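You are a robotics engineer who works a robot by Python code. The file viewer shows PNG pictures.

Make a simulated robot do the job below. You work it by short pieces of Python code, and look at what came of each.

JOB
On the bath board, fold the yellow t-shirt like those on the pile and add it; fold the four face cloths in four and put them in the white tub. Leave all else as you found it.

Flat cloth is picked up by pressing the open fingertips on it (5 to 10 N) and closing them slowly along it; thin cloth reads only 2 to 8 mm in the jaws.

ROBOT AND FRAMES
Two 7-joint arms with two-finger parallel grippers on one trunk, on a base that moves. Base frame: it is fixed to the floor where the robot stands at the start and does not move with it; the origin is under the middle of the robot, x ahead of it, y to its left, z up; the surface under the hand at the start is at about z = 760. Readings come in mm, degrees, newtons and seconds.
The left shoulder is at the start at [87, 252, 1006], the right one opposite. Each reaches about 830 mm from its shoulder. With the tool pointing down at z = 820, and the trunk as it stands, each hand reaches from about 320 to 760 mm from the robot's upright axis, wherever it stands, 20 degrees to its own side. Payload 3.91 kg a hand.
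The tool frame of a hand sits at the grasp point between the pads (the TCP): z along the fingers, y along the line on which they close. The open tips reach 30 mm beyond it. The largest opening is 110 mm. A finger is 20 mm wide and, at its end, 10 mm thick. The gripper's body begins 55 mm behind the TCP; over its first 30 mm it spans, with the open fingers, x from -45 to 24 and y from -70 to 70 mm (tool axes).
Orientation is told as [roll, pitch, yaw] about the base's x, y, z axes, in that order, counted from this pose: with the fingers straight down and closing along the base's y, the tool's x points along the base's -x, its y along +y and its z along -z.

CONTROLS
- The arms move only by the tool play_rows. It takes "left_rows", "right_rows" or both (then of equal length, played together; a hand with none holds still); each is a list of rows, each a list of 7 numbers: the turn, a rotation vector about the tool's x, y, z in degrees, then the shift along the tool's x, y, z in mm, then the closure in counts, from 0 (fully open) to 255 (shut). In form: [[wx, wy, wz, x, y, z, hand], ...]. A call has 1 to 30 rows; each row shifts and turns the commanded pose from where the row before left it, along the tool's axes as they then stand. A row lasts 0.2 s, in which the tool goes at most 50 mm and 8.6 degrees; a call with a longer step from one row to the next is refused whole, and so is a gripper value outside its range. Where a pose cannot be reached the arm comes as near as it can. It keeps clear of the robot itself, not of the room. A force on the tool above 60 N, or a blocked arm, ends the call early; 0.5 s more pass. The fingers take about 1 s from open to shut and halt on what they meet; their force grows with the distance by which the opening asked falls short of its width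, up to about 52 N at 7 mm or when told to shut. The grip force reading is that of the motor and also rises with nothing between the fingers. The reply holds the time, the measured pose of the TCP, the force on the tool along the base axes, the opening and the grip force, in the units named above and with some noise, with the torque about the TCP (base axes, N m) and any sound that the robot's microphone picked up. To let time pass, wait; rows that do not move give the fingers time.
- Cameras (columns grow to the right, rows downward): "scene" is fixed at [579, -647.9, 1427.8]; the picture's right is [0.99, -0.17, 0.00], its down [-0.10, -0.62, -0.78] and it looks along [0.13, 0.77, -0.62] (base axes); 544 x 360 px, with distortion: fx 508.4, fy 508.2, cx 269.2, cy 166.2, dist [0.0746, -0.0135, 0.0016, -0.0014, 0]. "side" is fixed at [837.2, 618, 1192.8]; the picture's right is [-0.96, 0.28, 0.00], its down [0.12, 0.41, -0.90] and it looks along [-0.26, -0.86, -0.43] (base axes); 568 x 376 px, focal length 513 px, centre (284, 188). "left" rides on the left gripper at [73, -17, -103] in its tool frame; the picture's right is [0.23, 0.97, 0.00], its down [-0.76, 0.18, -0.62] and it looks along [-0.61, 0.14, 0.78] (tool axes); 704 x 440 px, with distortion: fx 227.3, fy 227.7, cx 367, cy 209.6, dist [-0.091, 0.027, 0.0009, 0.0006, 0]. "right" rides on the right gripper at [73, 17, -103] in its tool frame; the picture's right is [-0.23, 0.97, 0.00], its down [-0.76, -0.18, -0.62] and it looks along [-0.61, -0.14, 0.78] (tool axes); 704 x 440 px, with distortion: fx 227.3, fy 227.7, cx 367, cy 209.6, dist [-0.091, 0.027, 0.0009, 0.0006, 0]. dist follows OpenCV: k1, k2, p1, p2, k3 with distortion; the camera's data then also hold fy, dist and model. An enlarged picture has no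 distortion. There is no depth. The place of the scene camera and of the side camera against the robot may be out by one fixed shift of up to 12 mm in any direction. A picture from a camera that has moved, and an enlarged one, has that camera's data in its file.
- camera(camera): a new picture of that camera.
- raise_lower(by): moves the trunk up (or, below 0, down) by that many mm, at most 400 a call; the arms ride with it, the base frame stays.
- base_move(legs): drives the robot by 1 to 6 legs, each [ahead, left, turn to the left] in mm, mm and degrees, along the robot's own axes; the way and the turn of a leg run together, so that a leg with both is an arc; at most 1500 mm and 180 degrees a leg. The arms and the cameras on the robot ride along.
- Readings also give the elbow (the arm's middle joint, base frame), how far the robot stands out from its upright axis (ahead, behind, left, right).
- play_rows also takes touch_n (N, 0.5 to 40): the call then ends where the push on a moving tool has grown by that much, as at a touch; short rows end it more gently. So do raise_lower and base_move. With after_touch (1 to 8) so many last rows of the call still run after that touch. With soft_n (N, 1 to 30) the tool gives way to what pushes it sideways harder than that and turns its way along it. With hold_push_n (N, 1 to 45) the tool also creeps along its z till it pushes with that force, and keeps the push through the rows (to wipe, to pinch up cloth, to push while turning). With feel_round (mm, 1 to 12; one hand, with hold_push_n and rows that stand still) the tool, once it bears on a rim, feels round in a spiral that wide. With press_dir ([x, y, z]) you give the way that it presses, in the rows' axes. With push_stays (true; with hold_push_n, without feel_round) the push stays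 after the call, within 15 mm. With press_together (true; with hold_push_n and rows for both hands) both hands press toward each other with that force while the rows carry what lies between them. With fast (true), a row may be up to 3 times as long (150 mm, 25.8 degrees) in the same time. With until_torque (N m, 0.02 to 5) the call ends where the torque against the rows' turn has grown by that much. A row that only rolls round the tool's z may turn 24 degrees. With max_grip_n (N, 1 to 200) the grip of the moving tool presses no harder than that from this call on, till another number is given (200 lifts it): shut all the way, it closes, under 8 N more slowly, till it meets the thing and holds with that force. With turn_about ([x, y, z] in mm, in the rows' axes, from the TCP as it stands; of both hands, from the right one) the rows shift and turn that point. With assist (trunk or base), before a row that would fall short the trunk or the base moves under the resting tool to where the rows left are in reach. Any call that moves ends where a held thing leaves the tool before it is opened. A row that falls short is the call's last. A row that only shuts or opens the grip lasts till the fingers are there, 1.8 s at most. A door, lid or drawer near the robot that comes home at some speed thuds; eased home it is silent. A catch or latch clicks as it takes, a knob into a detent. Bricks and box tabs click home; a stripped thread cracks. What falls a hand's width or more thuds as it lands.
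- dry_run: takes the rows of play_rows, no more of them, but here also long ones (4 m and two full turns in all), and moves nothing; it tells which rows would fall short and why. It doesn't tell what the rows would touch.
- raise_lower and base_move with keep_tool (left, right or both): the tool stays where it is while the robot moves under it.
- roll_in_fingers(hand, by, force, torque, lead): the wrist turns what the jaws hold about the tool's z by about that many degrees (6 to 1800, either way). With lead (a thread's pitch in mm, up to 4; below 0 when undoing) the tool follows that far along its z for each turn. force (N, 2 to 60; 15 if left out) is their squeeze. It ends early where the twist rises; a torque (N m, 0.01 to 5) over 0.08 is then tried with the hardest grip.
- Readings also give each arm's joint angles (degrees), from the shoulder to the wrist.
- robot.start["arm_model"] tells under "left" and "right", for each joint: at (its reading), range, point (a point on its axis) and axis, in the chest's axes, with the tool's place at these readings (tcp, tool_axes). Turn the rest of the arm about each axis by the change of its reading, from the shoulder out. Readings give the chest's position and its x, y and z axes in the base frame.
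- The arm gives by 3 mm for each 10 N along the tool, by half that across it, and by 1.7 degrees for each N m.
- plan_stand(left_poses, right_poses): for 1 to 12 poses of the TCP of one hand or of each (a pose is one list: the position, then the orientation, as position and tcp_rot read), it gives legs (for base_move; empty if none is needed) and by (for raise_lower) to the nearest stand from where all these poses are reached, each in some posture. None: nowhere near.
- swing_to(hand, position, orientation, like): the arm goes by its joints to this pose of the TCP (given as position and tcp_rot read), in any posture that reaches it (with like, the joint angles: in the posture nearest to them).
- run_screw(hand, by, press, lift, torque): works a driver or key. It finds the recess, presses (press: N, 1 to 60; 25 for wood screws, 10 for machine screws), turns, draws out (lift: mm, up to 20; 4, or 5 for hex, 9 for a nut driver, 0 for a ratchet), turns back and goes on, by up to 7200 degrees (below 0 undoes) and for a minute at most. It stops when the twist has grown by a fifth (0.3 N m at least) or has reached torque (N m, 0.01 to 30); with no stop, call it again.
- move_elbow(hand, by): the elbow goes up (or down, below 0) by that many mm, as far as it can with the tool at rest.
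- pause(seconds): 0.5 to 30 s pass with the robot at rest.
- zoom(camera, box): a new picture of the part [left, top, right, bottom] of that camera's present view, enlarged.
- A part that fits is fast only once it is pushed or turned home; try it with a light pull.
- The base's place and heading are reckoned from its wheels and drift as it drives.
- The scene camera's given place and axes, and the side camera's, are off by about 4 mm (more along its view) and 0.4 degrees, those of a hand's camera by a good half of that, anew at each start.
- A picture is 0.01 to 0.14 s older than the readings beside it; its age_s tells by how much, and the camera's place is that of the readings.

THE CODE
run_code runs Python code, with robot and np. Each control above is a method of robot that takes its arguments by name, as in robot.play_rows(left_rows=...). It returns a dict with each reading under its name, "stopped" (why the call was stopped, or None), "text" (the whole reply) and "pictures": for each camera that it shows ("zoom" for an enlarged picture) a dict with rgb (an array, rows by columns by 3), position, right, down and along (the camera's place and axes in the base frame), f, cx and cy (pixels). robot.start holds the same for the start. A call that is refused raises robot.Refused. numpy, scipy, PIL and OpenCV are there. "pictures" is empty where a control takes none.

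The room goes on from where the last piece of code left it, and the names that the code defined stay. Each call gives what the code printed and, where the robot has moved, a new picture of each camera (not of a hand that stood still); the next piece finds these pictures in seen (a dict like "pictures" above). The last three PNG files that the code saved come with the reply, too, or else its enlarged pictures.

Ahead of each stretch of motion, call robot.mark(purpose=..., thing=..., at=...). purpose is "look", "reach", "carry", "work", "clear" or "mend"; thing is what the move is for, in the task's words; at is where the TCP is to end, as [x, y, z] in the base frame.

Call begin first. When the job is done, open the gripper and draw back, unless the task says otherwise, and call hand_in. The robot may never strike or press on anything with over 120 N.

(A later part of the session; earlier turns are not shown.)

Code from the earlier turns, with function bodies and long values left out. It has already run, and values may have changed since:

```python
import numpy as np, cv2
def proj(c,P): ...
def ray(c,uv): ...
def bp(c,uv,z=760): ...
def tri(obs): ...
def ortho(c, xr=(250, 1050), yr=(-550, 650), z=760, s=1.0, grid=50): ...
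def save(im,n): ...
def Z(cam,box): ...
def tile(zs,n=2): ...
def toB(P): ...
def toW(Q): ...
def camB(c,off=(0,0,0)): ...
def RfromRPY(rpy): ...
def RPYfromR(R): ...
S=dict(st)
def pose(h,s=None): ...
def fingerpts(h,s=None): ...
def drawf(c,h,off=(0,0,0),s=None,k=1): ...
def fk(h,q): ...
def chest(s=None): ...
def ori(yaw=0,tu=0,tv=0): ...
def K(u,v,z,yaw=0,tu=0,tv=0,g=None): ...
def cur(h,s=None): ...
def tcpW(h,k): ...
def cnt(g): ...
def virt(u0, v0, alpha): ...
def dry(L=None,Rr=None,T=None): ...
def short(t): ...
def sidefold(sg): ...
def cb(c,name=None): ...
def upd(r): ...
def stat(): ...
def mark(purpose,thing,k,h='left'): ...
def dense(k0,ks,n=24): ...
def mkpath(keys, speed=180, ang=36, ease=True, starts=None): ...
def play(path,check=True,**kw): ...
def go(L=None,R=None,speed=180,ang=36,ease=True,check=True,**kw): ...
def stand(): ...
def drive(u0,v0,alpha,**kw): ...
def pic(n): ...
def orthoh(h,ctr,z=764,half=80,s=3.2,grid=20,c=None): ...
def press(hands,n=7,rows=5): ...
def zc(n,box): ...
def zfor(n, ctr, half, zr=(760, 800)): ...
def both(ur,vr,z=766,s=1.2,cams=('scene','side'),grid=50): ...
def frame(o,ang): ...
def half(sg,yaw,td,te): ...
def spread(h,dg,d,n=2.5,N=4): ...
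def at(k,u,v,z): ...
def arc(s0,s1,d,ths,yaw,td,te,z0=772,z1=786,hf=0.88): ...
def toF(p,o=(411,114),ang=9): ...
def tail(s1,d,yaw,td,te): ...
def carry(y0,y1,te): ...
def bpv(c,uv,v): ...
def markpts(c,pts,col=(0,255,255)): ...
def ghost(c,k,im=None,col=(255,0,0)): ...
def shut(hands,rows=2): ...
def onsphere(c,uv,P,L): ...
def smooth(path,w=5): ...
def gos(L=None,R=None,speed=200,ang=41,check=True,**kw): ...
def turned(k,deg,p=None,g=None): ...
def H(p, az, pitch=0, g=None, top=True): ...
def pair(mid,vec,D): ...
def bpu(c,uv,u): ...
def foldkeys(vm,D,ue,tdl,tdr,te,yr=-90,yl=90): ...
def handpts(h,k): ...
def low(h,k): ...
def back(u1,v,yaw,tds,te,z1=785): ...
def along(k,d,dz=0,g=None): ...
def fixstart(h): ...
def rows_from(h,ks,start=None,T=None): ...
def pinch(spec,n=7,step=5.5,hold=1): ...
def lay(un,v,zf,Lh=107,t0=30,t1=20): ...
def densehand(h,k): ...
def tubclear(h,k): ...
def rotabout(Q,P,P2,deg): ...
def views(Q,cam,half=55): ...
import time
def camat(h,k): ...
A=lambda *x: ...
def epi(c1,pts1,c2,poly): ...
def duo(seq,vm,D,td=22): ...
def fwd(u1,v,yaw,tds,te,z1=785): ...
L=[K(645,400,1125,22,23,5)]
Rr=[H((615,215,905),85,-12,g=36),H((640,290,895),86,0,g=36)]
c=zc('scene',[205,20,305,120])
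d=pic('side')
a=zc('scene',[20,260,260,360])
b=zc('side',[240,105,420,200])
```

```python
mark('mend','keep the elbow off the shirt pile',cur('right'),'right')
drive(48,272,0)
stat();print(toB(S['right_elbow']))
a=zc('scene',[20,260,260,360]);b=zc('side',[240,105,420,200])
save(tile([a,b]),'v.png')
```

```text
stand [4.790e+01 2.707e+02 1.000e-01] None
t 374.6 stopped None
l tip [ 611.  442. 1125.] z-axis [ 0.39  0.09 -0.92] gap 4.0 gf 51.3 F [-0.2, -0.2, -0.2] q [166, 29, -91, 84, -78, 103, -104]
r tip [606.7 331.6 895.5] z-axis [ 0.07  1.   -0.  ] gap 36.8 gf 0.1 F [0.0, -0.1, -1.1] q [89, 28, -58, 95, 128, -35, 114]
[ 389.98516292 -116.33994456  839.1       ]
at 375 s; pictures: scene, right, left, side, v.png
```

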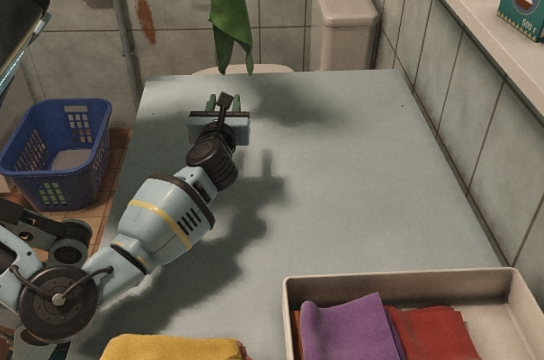

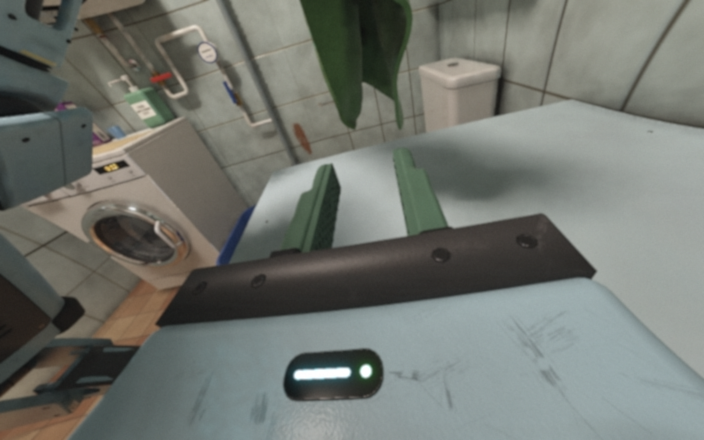

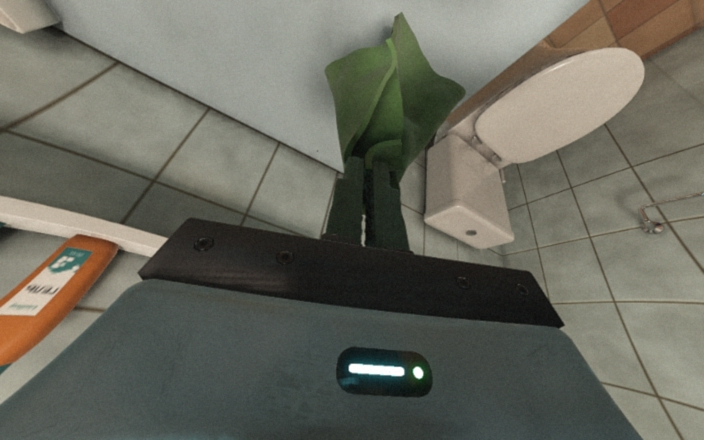

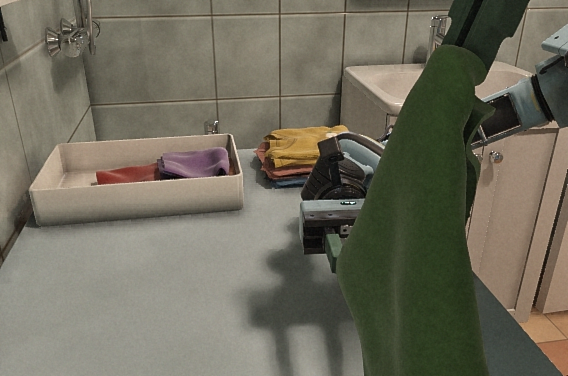

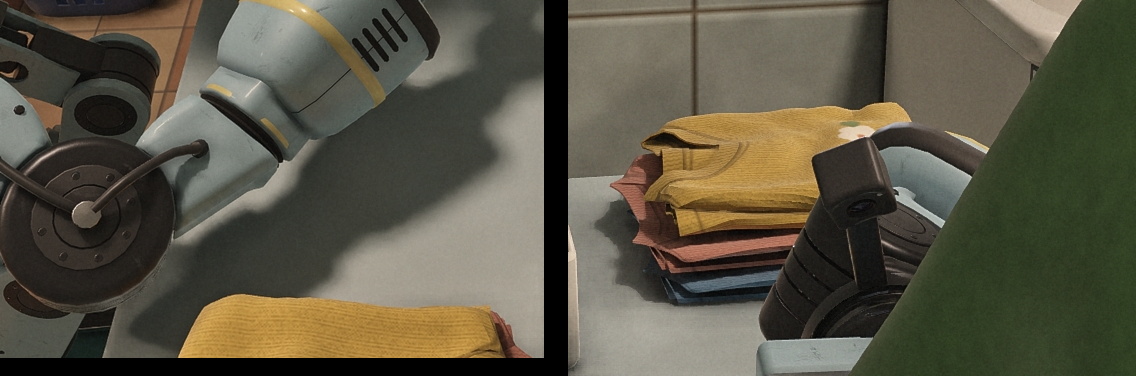

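```python
r=upd(robot.move_elbow(hand='right',by=45));print(toB(S['right_elbow']))
upd(robot.pause(seconds=2.5))
stat()
a=camB(Z('right',[290,20,490,170]));b=camB(Z('left',[290,0,470,150]));c=zc('scene',[185,0,285,100]);d=zc('scene',[20,260,260,360])
save(tile([a,b,c,d]),'v.png')
```

```text
[ 403.40501041 -133.73413018  879.9       ]
t 382.7 stopped None
l tip [ 611.2  441.6 1124.9] z-axis [ 0.39  0.09 -0.92] gap 4.0 gf 52.0 F [-0.2, -0.2, -0.1] q [166, 29, -91, 84, -78, 103, -104]
r tip [606.8 331.4 895.1] z-axis [ 0.08  1.   -0.01] gap 36.8 gf 0.0 F [0.0, -0.2, -1.0] q [99, 32, -71, 95, 148, -28, 101]
at 383 s; pictures: scene, right, side, v.png
```

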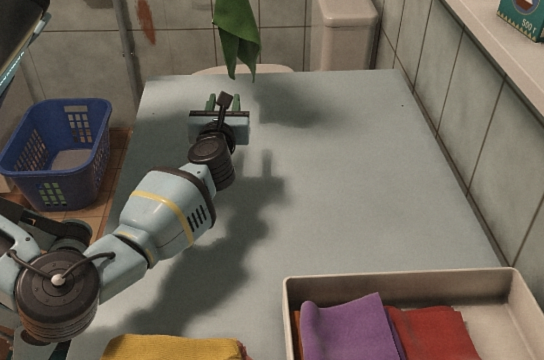

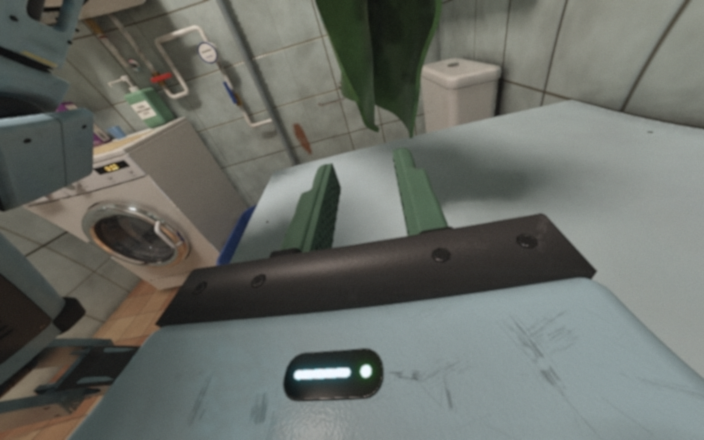

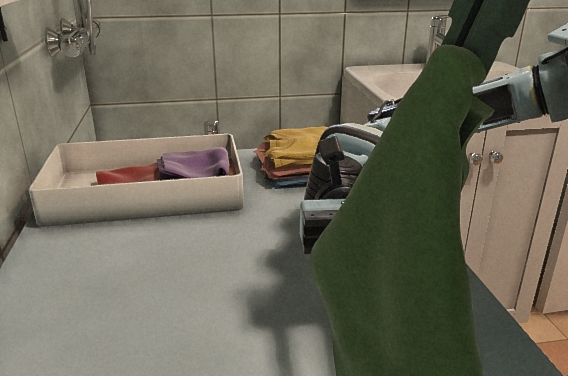

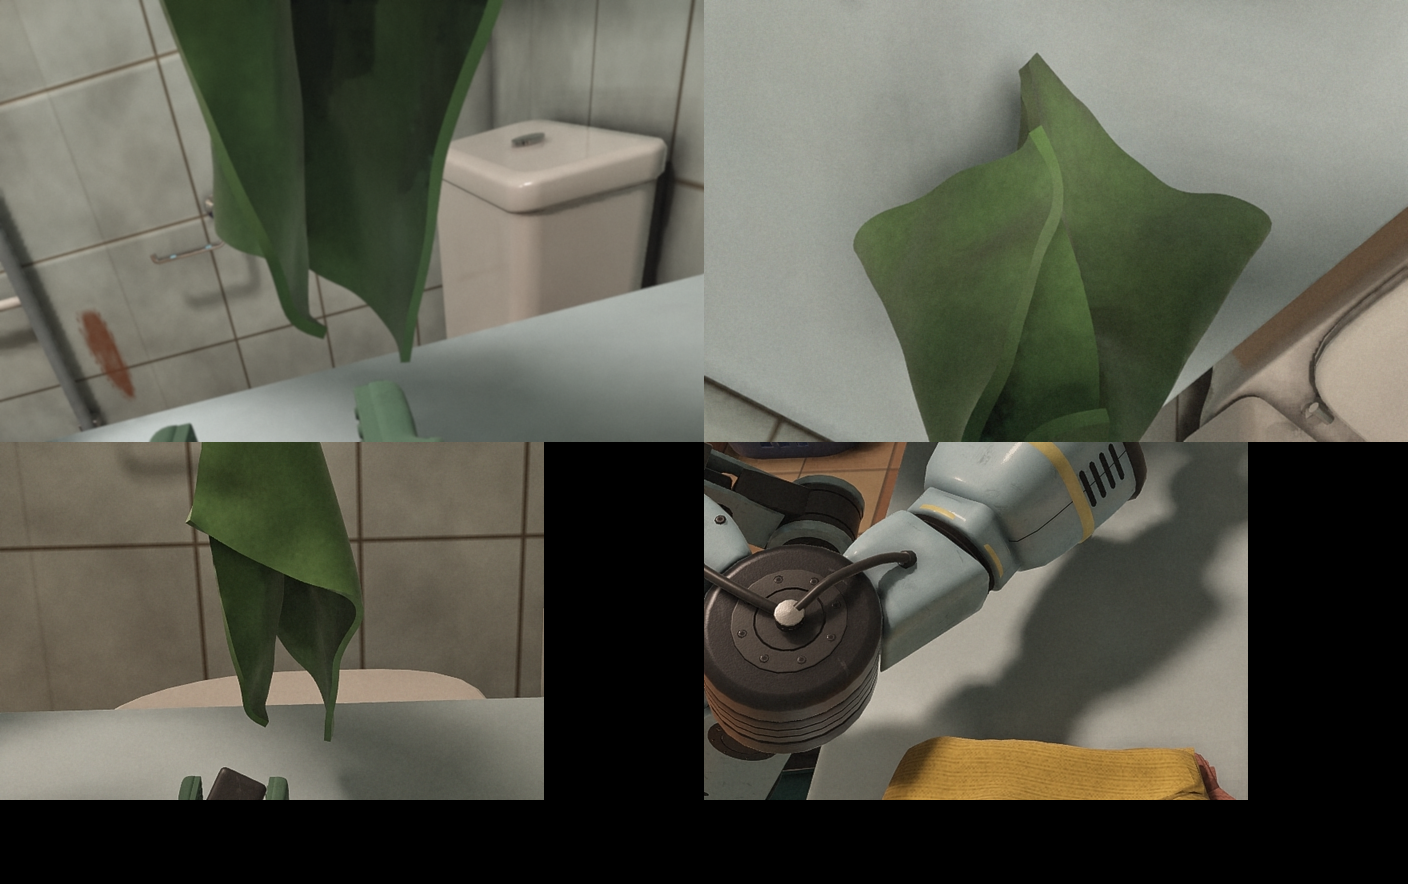

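```python
print(tri([(a,A(323,332)),(b,A(326,62))]),tri([(a,A(323,332)),(c,A(265,280))]),tri([(b,A(326,62)),(c,A(265,280))]))
epi(a,[(323,332),(298,318),(280,280),(262,240),(240,185),(215,125)],b,[(326,62),(318,75),(319,110),(322,145)])
print('G5',tri([(a,A(406,360)),(c,A(328,298))]))
for i in range(3):
    q=camB(Z('right',[340,90,420,150]))['rgb'].astype(int);m=(q[...,1]-q[...,0]>14)&(q[...,1]-q[...,2]>14);ys,xs=np.nonzero(m[:,:450]);print(ys.max(),xs[ys>ys.max()-5].mean());time.sleep(0.3)
```

```text
(array([624.19314552, 412.11251746, 891.35542331]), [2.18158665204477, 2.181586652044706]) (array([622.8068598 , 390.27121186, 901.06947028]), [2.3611675658748843, 2.361167565874714]) (array([620.94142913, 411.68759657, 891.02809583]), [1.0192198688212302, 1.0192198688212666])
(323, 332) [626.2 411.6 892.3] 0.0
(298, 318) [618.9 411.3 899.3] 0.1
(280, 280) [615.6 410.2 913. ] 0.0
(262, 240) [612.8 409.1 926.2] 0.0
(240, 185) [610.1 409.  942.2] 0.0
(215, 125) [607.2 409.9 957.9] 0.0
G5 (array([657.38522539, 431.60258321, 866.1643267 ]), [0.037943653306845807, 0.037943653306696974])
441 446.4166666666667
441 445.92857142857144
441 446.2307692307692
at 385 s; pictures: 1095_zoom.png, 1096_zoom.png, 1097_zoom.png
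```

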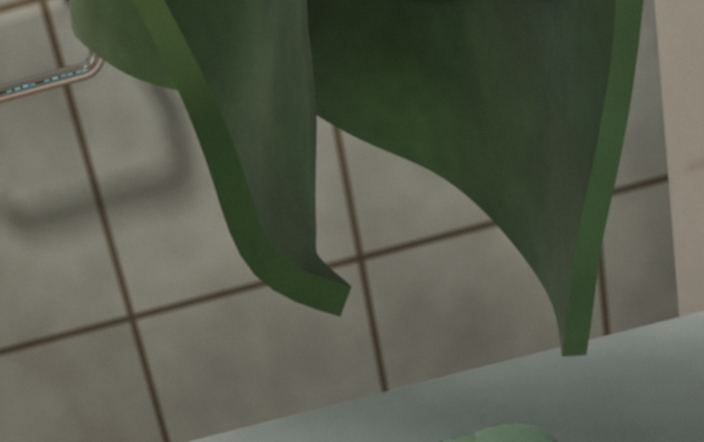

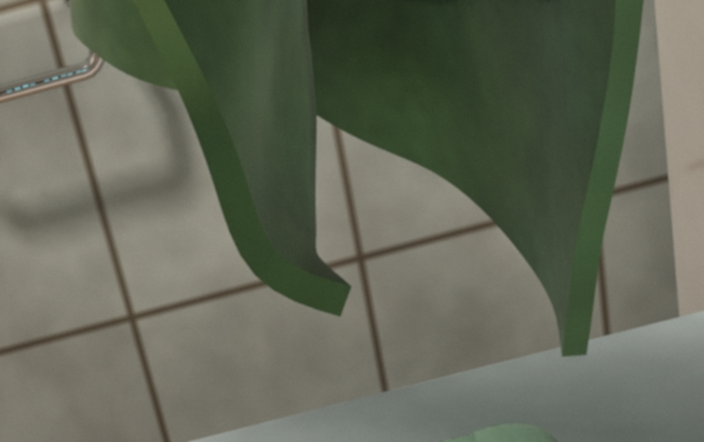

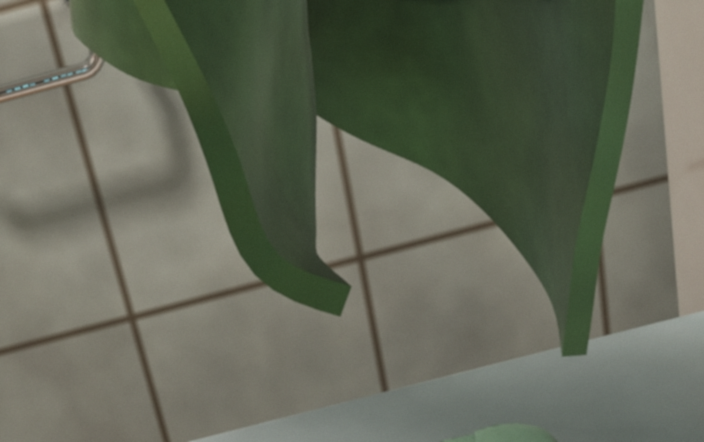

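```python
kq=H((620.5,427,900),86,0,g=27)
Rr=[along(kq,-50,g=30),kq]
print(short(dry(None,Rr)))
mark('reach','a low corner of the green face cloth',kq,'right')
go(R=Rr,speed=120)
stat();print(toB(S['right_elbow']))
a=camB(Z('right',[280,90,460,215]));b=camB(Z('left',[310,0,450,90]));c=zc('scene',[195,40,275,110])
save(tile([a,b,c]),'v.png')
```

```text
every row is in reach
t 387.1 stopped None
l tip [ 611.1  441.5 1125.1] z-axis [ 0.39  0.09 -0.92] gap 4.0 gf 52.1 F [-0.3, -0.2, -0.3] q [165, 29, -91, 84, -78, 103, -104]
r tip [620.4 426.9 900.8] z-axis [0.06 1.   0.  ] gap 26.8 gf 0.1 F [0.0, -0.4, -1.0] q [99, 16, -70, 83, 137, -27, 108]
[431.80240473 -45.81804522 869.2       ]
at 387 s; pictures: scene, right, side, v.png
```

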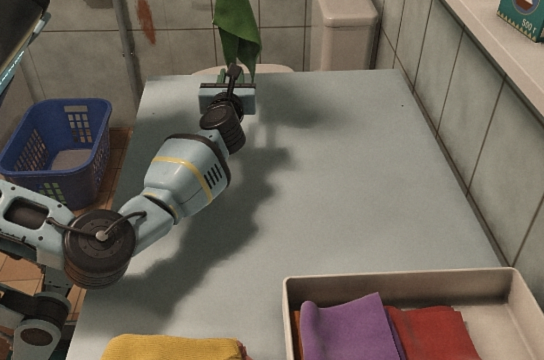

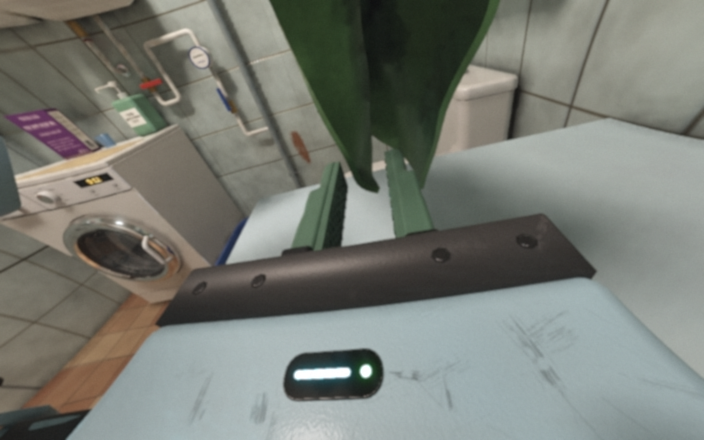

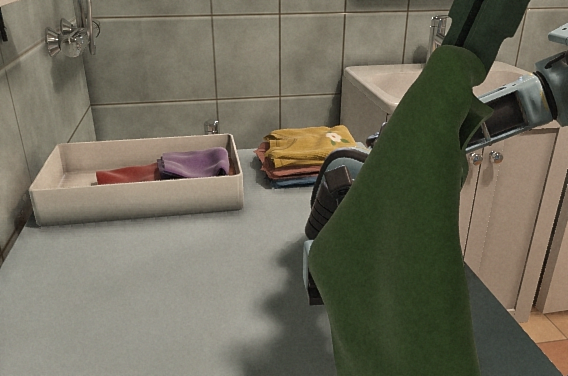

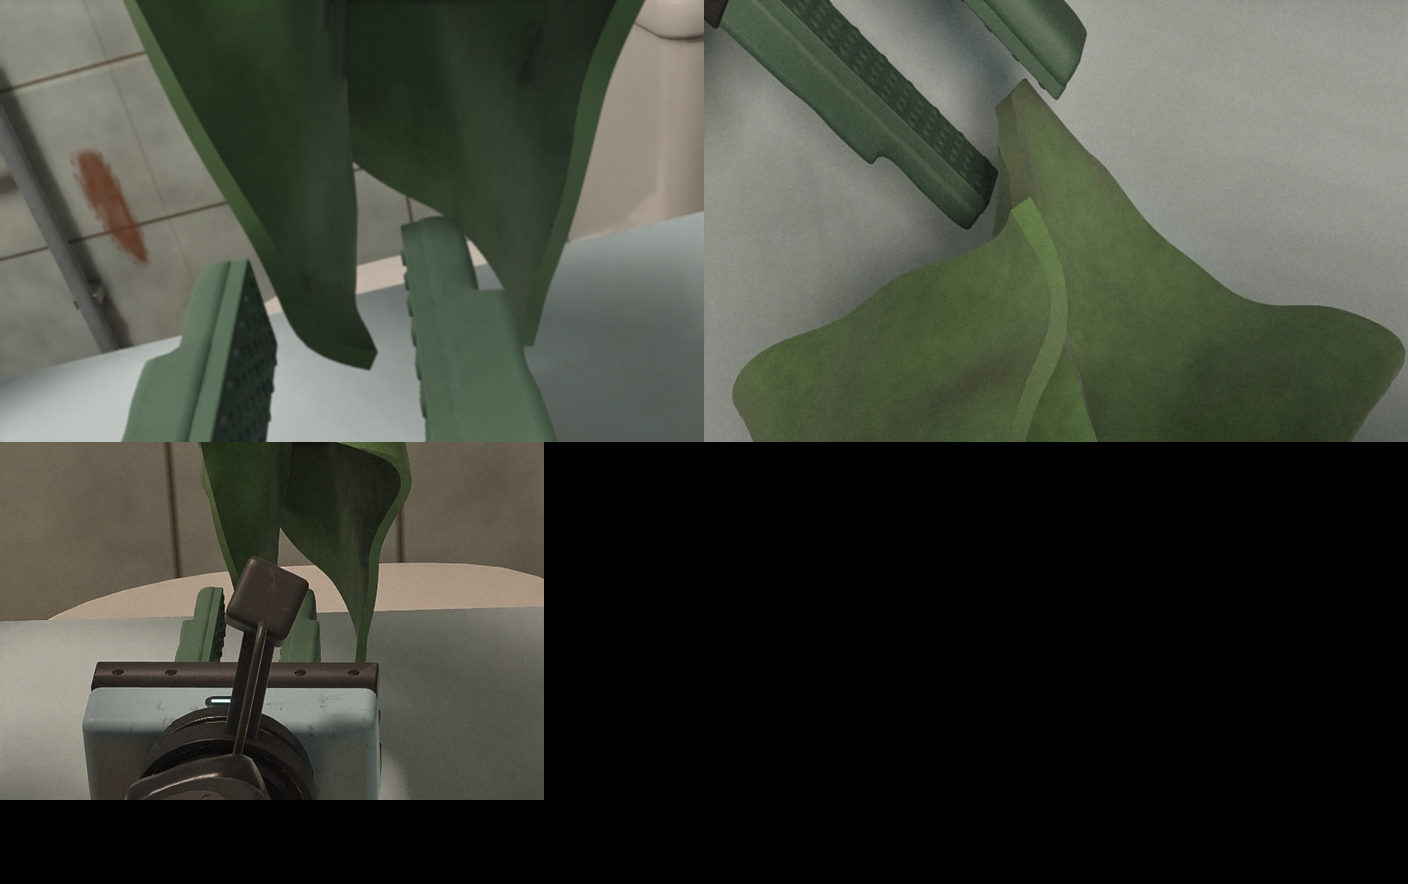

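```python
r0=cur('right')
go(R=[along(r0,7,0,g=15)],speed=60)
shut(['right'],2);stat()
D=226
wp=[((605,412,1020),(-10,90,205),K(0,0,0,45,20,-3),H((0,0,0),87,-15)),
    ((585,348,1045),(-10,190,125),K(0,0,0,70,10,-15),H((0,0,0),89,-42)),
    ((570,288,1060),(-5,228,0),H((0,0,0),-90,-62),H((0,0,0),90,-68)),
    ((570,248,1042),(-15,190,-125),H((0,0,0),-88,-42),K(0,0,0,-90,12,8)),
    ((573,235,1020),(-26,125,-184),H((0,0,0),-85,-22),K(0,0,0,-92,20,-6))]
L=[];Rr=[]
for mid,vec,kl,kr in wp:
    pl,pr=pair(mid,vec,D);L.append(at(kl,*pl));Rr.append(at(kr,*pr))
print(short(dry(L,Rr)))
if 1.2<S['right_finger_gap']<3.5:
    mark('work','hang the green face cloth from its corner',Rr[-1],'right')
    r=gos(L=L,R=Rr,speed=160)
stat();print(toB(S['right_elbow']),toB(S['left_elbow']))
a=zfor('scene',(580,240),(100,130),(790,1120));b=zfor('side',(580,240),(100,130),(790,1120));c=pic('left');d=pic('right')
save(tile([a,b,c,d]),'v.png')
```

```text
t 388.9 stopped None
l tip [ 611.2  441.6 1124.9] z-axis [ 0.39  0.09 -0.92] gap 4.0 gf 51.5 F [-0.2, -0.2, -0.3] q [165, 29, -91, 84, -78, 103, -104]
r tip [620.3 434.3 900.6] z-axis [0.06 1.   0.  ] gap 2.6 gf 51.9 F [0.0, -0.5, -1.1] q [99, 15, -70, 82, 137, -27, 108]
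every row is in reach
t 393.9 stopped None
l tip [559.9 297.3 929.6] z-axis [ 0.08 -0.93 -0.36] gap 3.0 gf 51.8 F [-0.3, -1.7, 4.3] q [119, 50, -81, 112, -53, 35, -42]
r tip [ 585.7  171.9 1111.9] z-axis [ 0.33 -0.11 -0.94] gap 2.6 gf 51.6 F [-0.6, 1.5, -4.8] q [167, 20, -93, 83, 107, -103, 154]
[ 377.54819608  -63.4614815  1219.9       ] [371.58847242 758.035525   983.2       ]
at 394 s; pictures: scene, right, left, side, v.png
```

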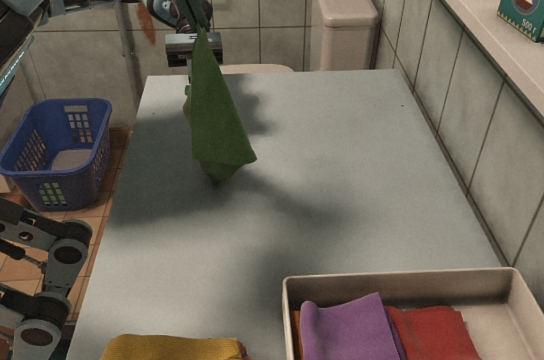

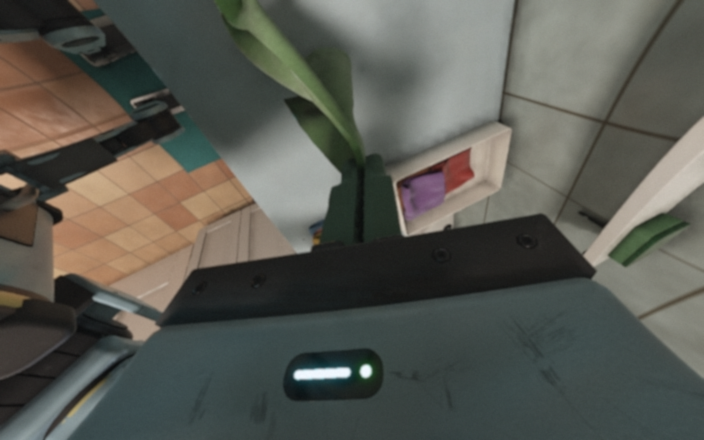

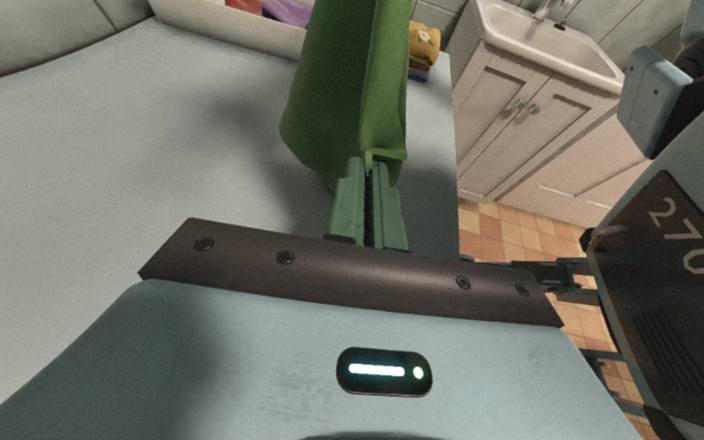

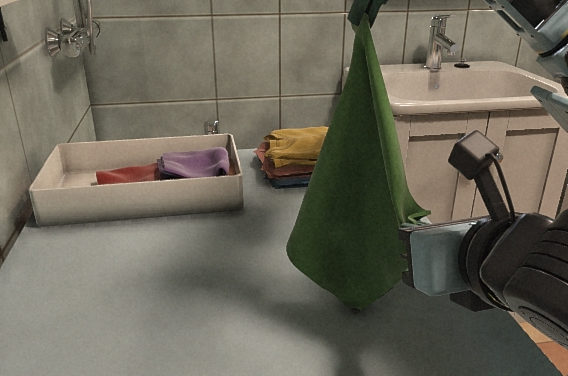

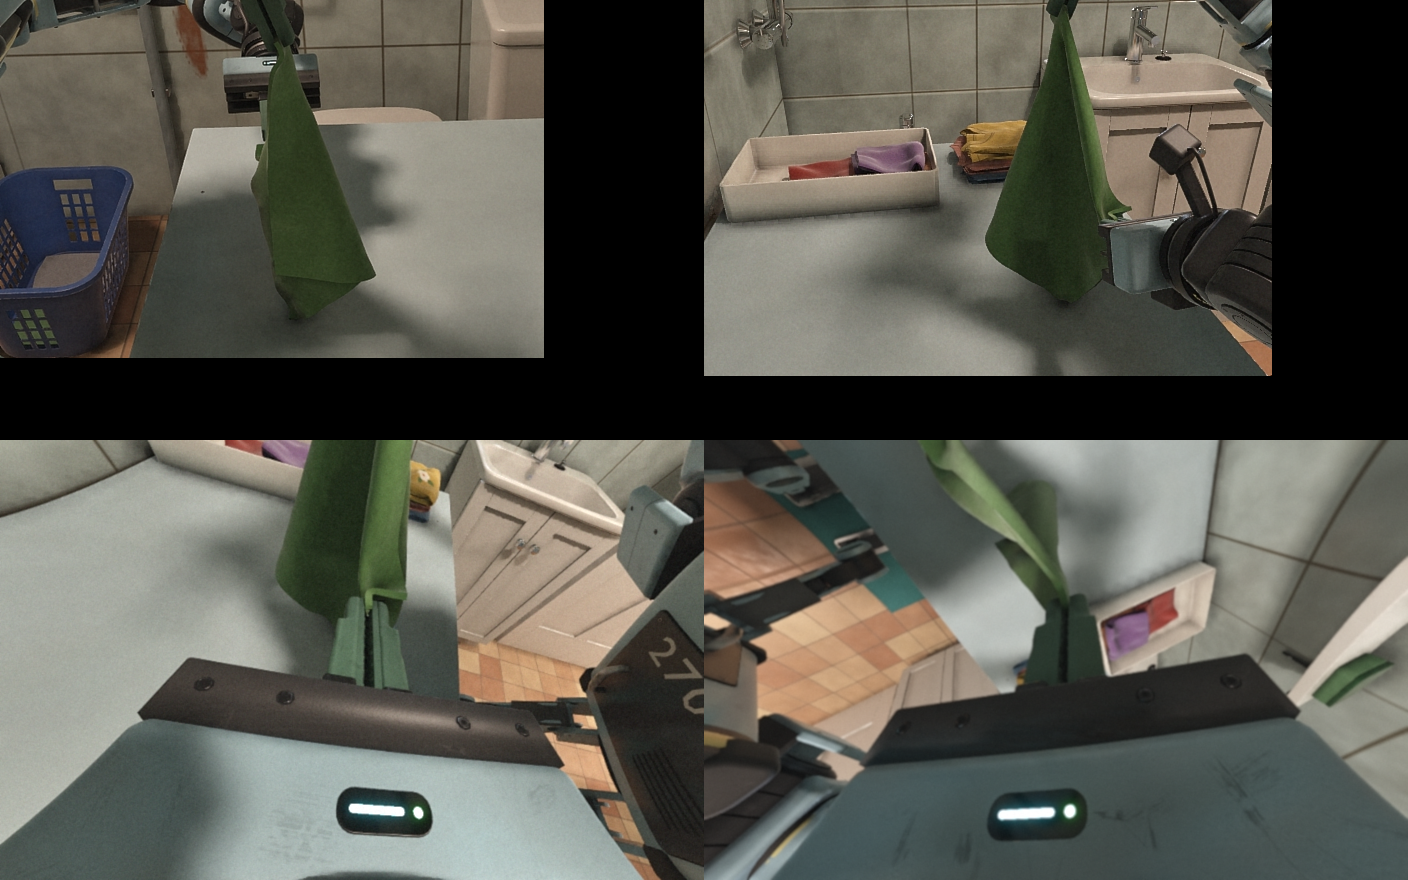

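```python
mark('clear','fold of the green face cloth',H((556,335,890),-85,-4),'left')
go(L=[H((565,262,916),-85,-14)],speed=90)
go(L=[H((565,262,916),-85,-14,g=30)],speed=60)
go(L=[H((561,300,912),-85,-10,g=34),H((556,335,892),-85,-3,g=34)],speed=130)
upd(robot.pause(seconds=1.5))
stat()
a=zfor('scene',(580,200),(100,130),(760,1120));b=zfor('side',(580,200),(100,130),(760,1120));c=pic('left');d=pic('right')
save(tile([a,b,c,d]),'v.png')
```

```text
t 399.9 stopped None
l tip [556.3 335.1 892.3] z-axis [ 0.09 -0.99 -0.05] gap 32.8 gf 0.1 F [-0.6, 0.2, 0.4] q [87, 52, -59, 110, -36, 36, -75]
r tip [ 585.3  172.2 1113. ] z-axis [ 0.34 -0.11 -0.94] gap 2.6 gf 51.5 F [-0.2, -0.5, -0.9] q [167, 20, -93, 83, 107, -103, 154]
at 401 s; pictures: scene, left, side, v.png
```

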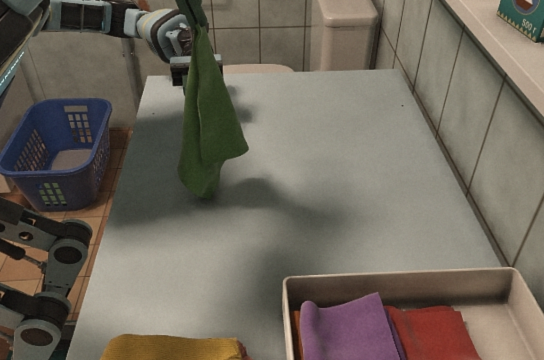

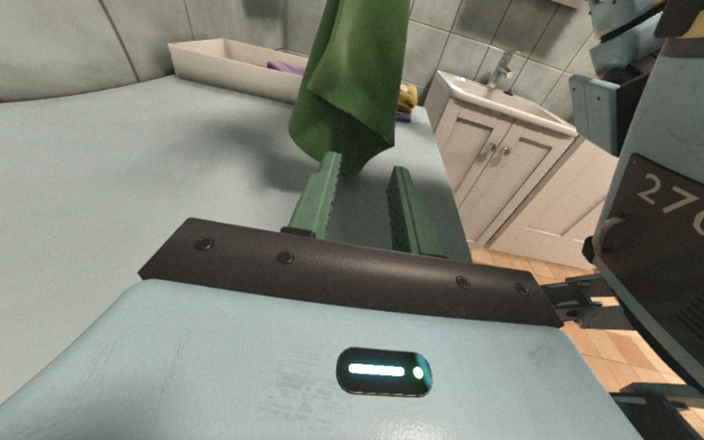

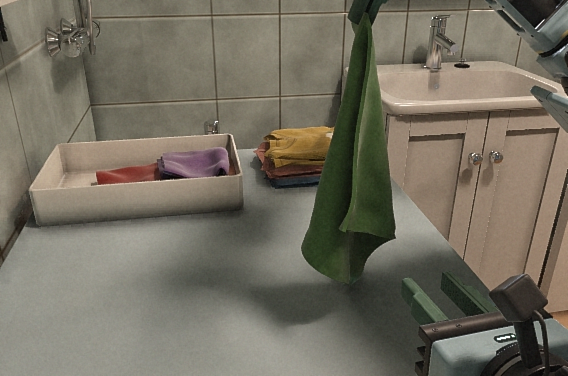

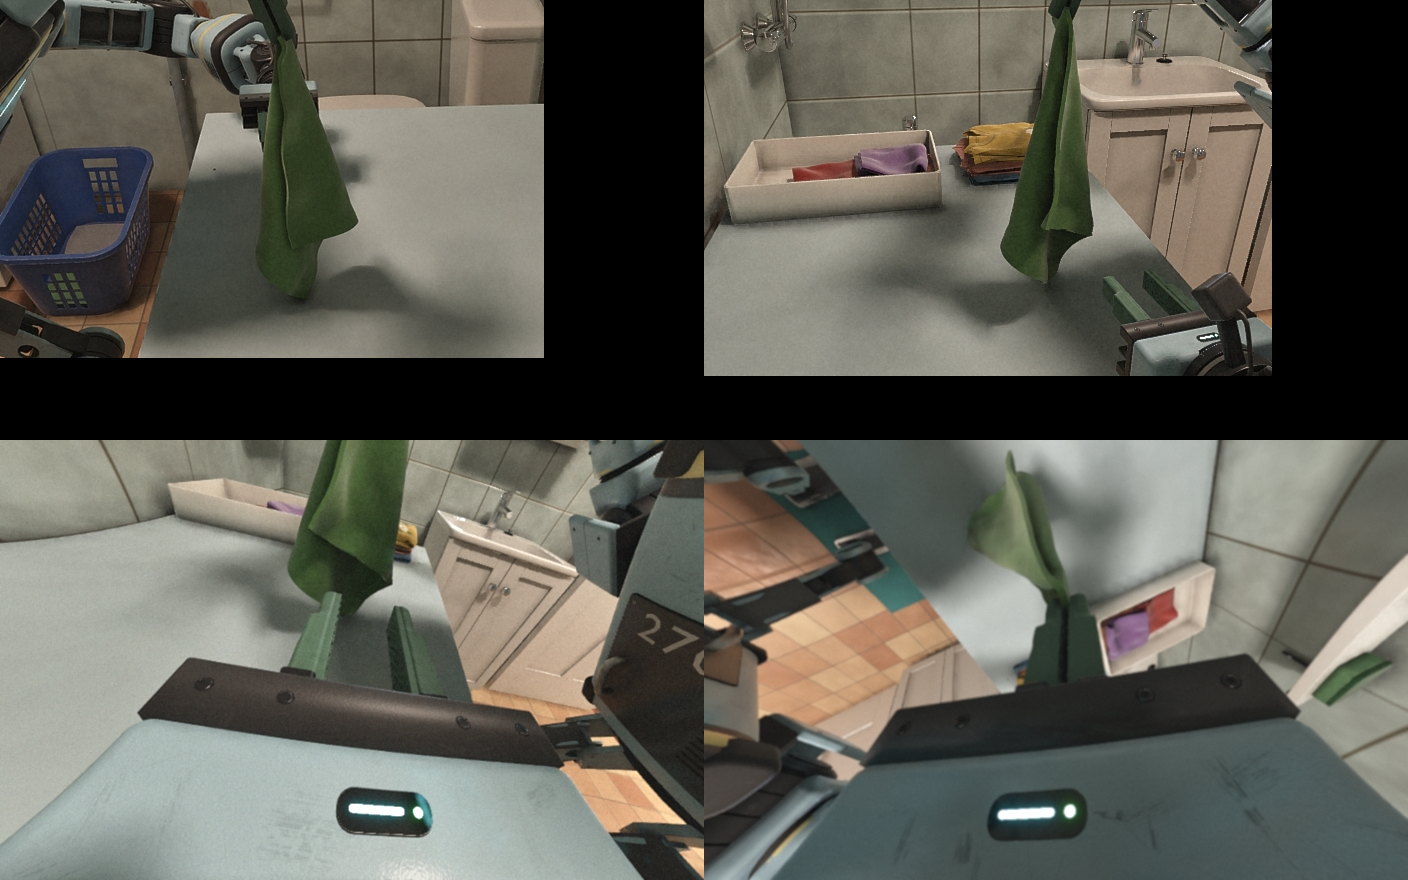

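```python
a=zc('side',[300,170,410,270]);b=camB(Z('right',[250,0,380,130]));c=camB(Z('left',[270,20,420,170]));d=zc('scene',[170,90,260,205])
save(tile([a,b,c,d]),'v.png')
```

```text
at 405 s; pictures: v.png
```

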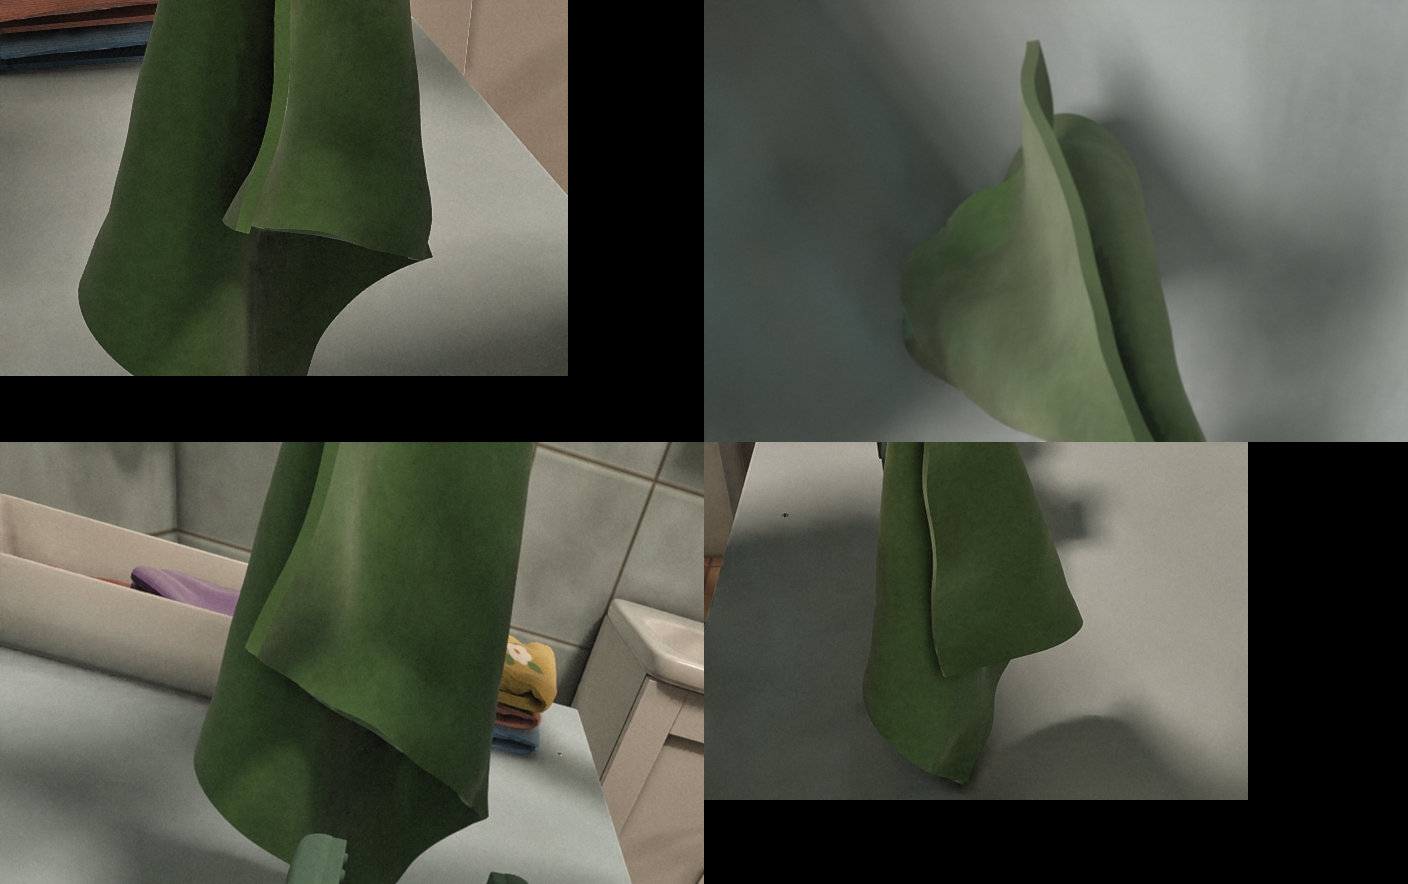

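```python
Q,e=tri([(a,A(243,231)),(b,A(329,42)),(c,A(252,208))]);print(np.round(Q,1),np.round(e,1))
print(tri([(b,A(329,42)),(c,A(252,208))]),tri([(a,A(243,231)),(c,A(252,208))]))
print('up edge');epi(c,[(252,208),(268,170),(290,125),(310,80),(325,30)],b,[(329,42),(325,80),(340,120),(365,180),(385,250),(405,340),(440,435)])
print('low edge');epi(c,[(260,215),(300,245),(340,270),(400,305),(445,338),(475,365)],a,[(252,228),(290,230),(330,235),(380,250),(428,259)])
```

```text
[616.  267.4 916.6] [2.  1.6 2.7]
(array([617.02643539, 266.4380665 , 916.56254292]), [1.8746139262095414, 1.874613926209522]) (array([616.34737664, 274.57783956, 919.50513871]), [0.49118149607032296, 0.4911814960699386])
up edge
(252, 208) [617.  266.4 916.6] 1.9
(268, 170) [614.2 266.  927.5] 0.9
(290, 125) [610.2 263.9 939.4] 0.0
(310, 80) [606.6 260.9 950.2] 0.0
(325, 30) [604.1 259.8 961.2] 0.0
low edge
(260, 215) [613.8 273.7 918.8] 1.3
(300, 245) [606.6 251.8 906.2] 0.7
(340, 270) [595.7 233.3 895. ] 0.0
(400, 305) [572.5 222.5 884.4] 0.0
(445, 338) [552.3 222.4 876.3] 0.0
(475, 365) [534.6 193.4 856.1] 0.0
at 405 s; pictures: none, as the robot has not moved
```

```python
kq=H((606,253,922),-116,2,g=28)
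L=[H((615,318,915),-108,0,g=32),along(kq,-42,g=30),kq]
print(short(dry(L)))
mark('reach','second corner of the green face cloth',kq,'left')
go(L=L,speed=130,ang=40)
stat()
a=zc('side',[300,190,400,260]);b=camB(Z('right',[250,0,380,82]));c=camB(Z('left',[290,90,450,200]))
save(tile([a,b,c]),'v.png')
```

```text
every row is in reach
t 411.1 stopped None
l tip [605.5 252.6 922.1] z-axis [-0.44 -0.9   0.03] gap 29.8 gf 0.0 F [-0.5, 0.6, 0.5] q [102, 19, -61, 62, -29, 80, -83]
r tip [ 585.3  172.2 1113. ] z-axis [ 0.34 -0.11 -0.94] gap 2.6 gf 52.0 F [-0.3, -0.7, -0.9] q [167, 20, -93, 83, 107, -102, 154]
at 412 s; pictures: scene, left, side, v.png
```

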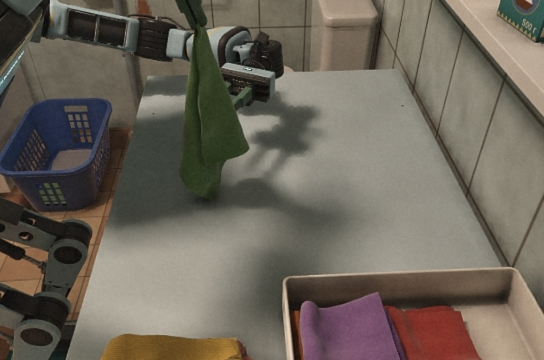

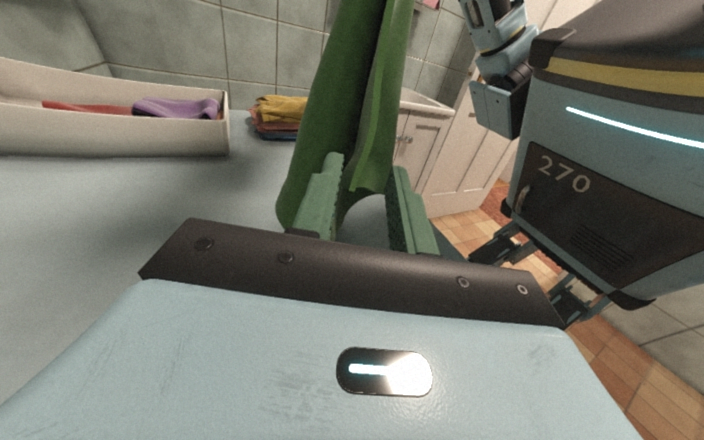

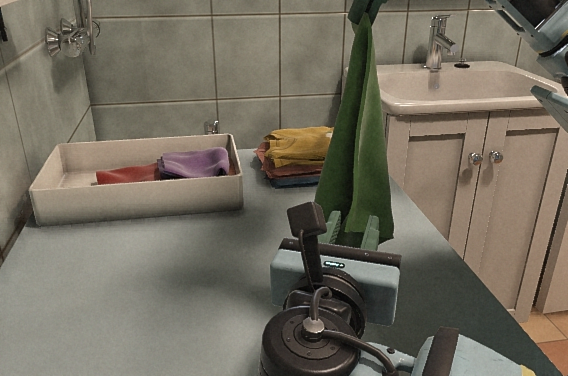

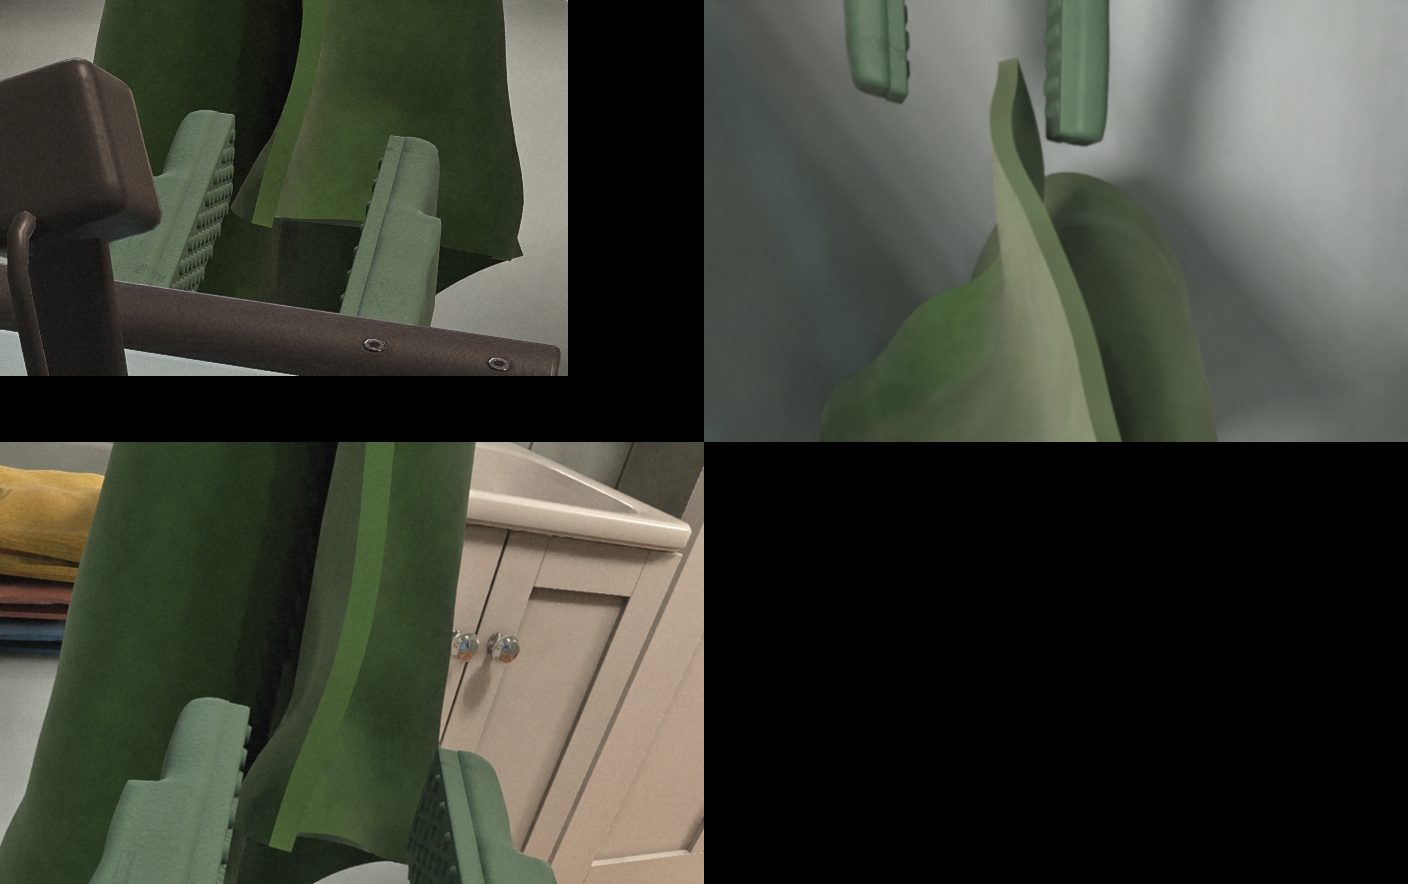

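```python
l0=cur('left')
go(L=[along(l0,4,0,g=16)],speed=60)
shut(['left'],2);stat()
l0=cur('left');r0=cur('right');D=float(np.linalg.norm(l0['p']-r0['p']));print(D)
wp=[((580,228,1032),(14,135,-160),H((0,0,0),-107,-18),K(0,0,0,-92,15,3),D+2),
    ((552,262,1055),(6,195,-85),H((0,0,0),-98,-44),K(0,0,0,-91,7,14),D+5),
    ((530,285,1070),(0,1,0),H((0,0,0),-90,-68),H((0,0,0),90,-72),D+8)]
L=[];Rr=[]
for mid,vec,kl,kr,Dd in wp:
    pl,pr=pair(mid,vec,Dd);L.append(at(kl,*pl));Rr.append(at(kr,*pr))
print(short(dry(L,Rr)))
if 1.2<S['left_finger_gap']<3.5:
    mark('work','spread the green face cloth',L[-1],'left')
    r=gos(L=L,R=Rr,speed=150)
stat()
a=zfor('scene',(540,285),(80,150),(790,1100));b=pic('side');c=pic('left');d=pic('right')
save(tile([a,b,c,d]),'v.png')
```

```text
t 414.9 stopped None
l tip [603.8 249.2 922.1] z-axis [-0.44 -0.9   0.03] gap 2.4 gf 51.6 F [-0.7, 0.6, 0.4] q [102, 19, -61, 62, -29, 80, -83]
r tip [ 585.3  172.2 1113. ] z-axis [ 0.34 -0.11 -0.94] gap 2.6 gf 52.5 F [-0.3, -0.7, -0.9] q [167, 20, -93, 83, 107, -102, 154]
206.67608623237294
every row is in reach
t 418.3 stopped None
l tip [ 530.6  392.6 1069.8] z-axis [ 0.   -0.37 -0.93] gap 2.4 gf 52.6 F [-0.1, 0.1, 0.0] q [152, 38, -79, 94, -56, 95, -24]
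r tip [ 530.1  178.1 1070. ] z-axis [ 0.01  0.31 -0.95] gap 2.6 gf 51.7 F [0.0, -0.1, -0.3] q [156, 33, -84, 92, 125, -94, 157]
at 419 s; pictures: scene, right, left, side, v.png
```

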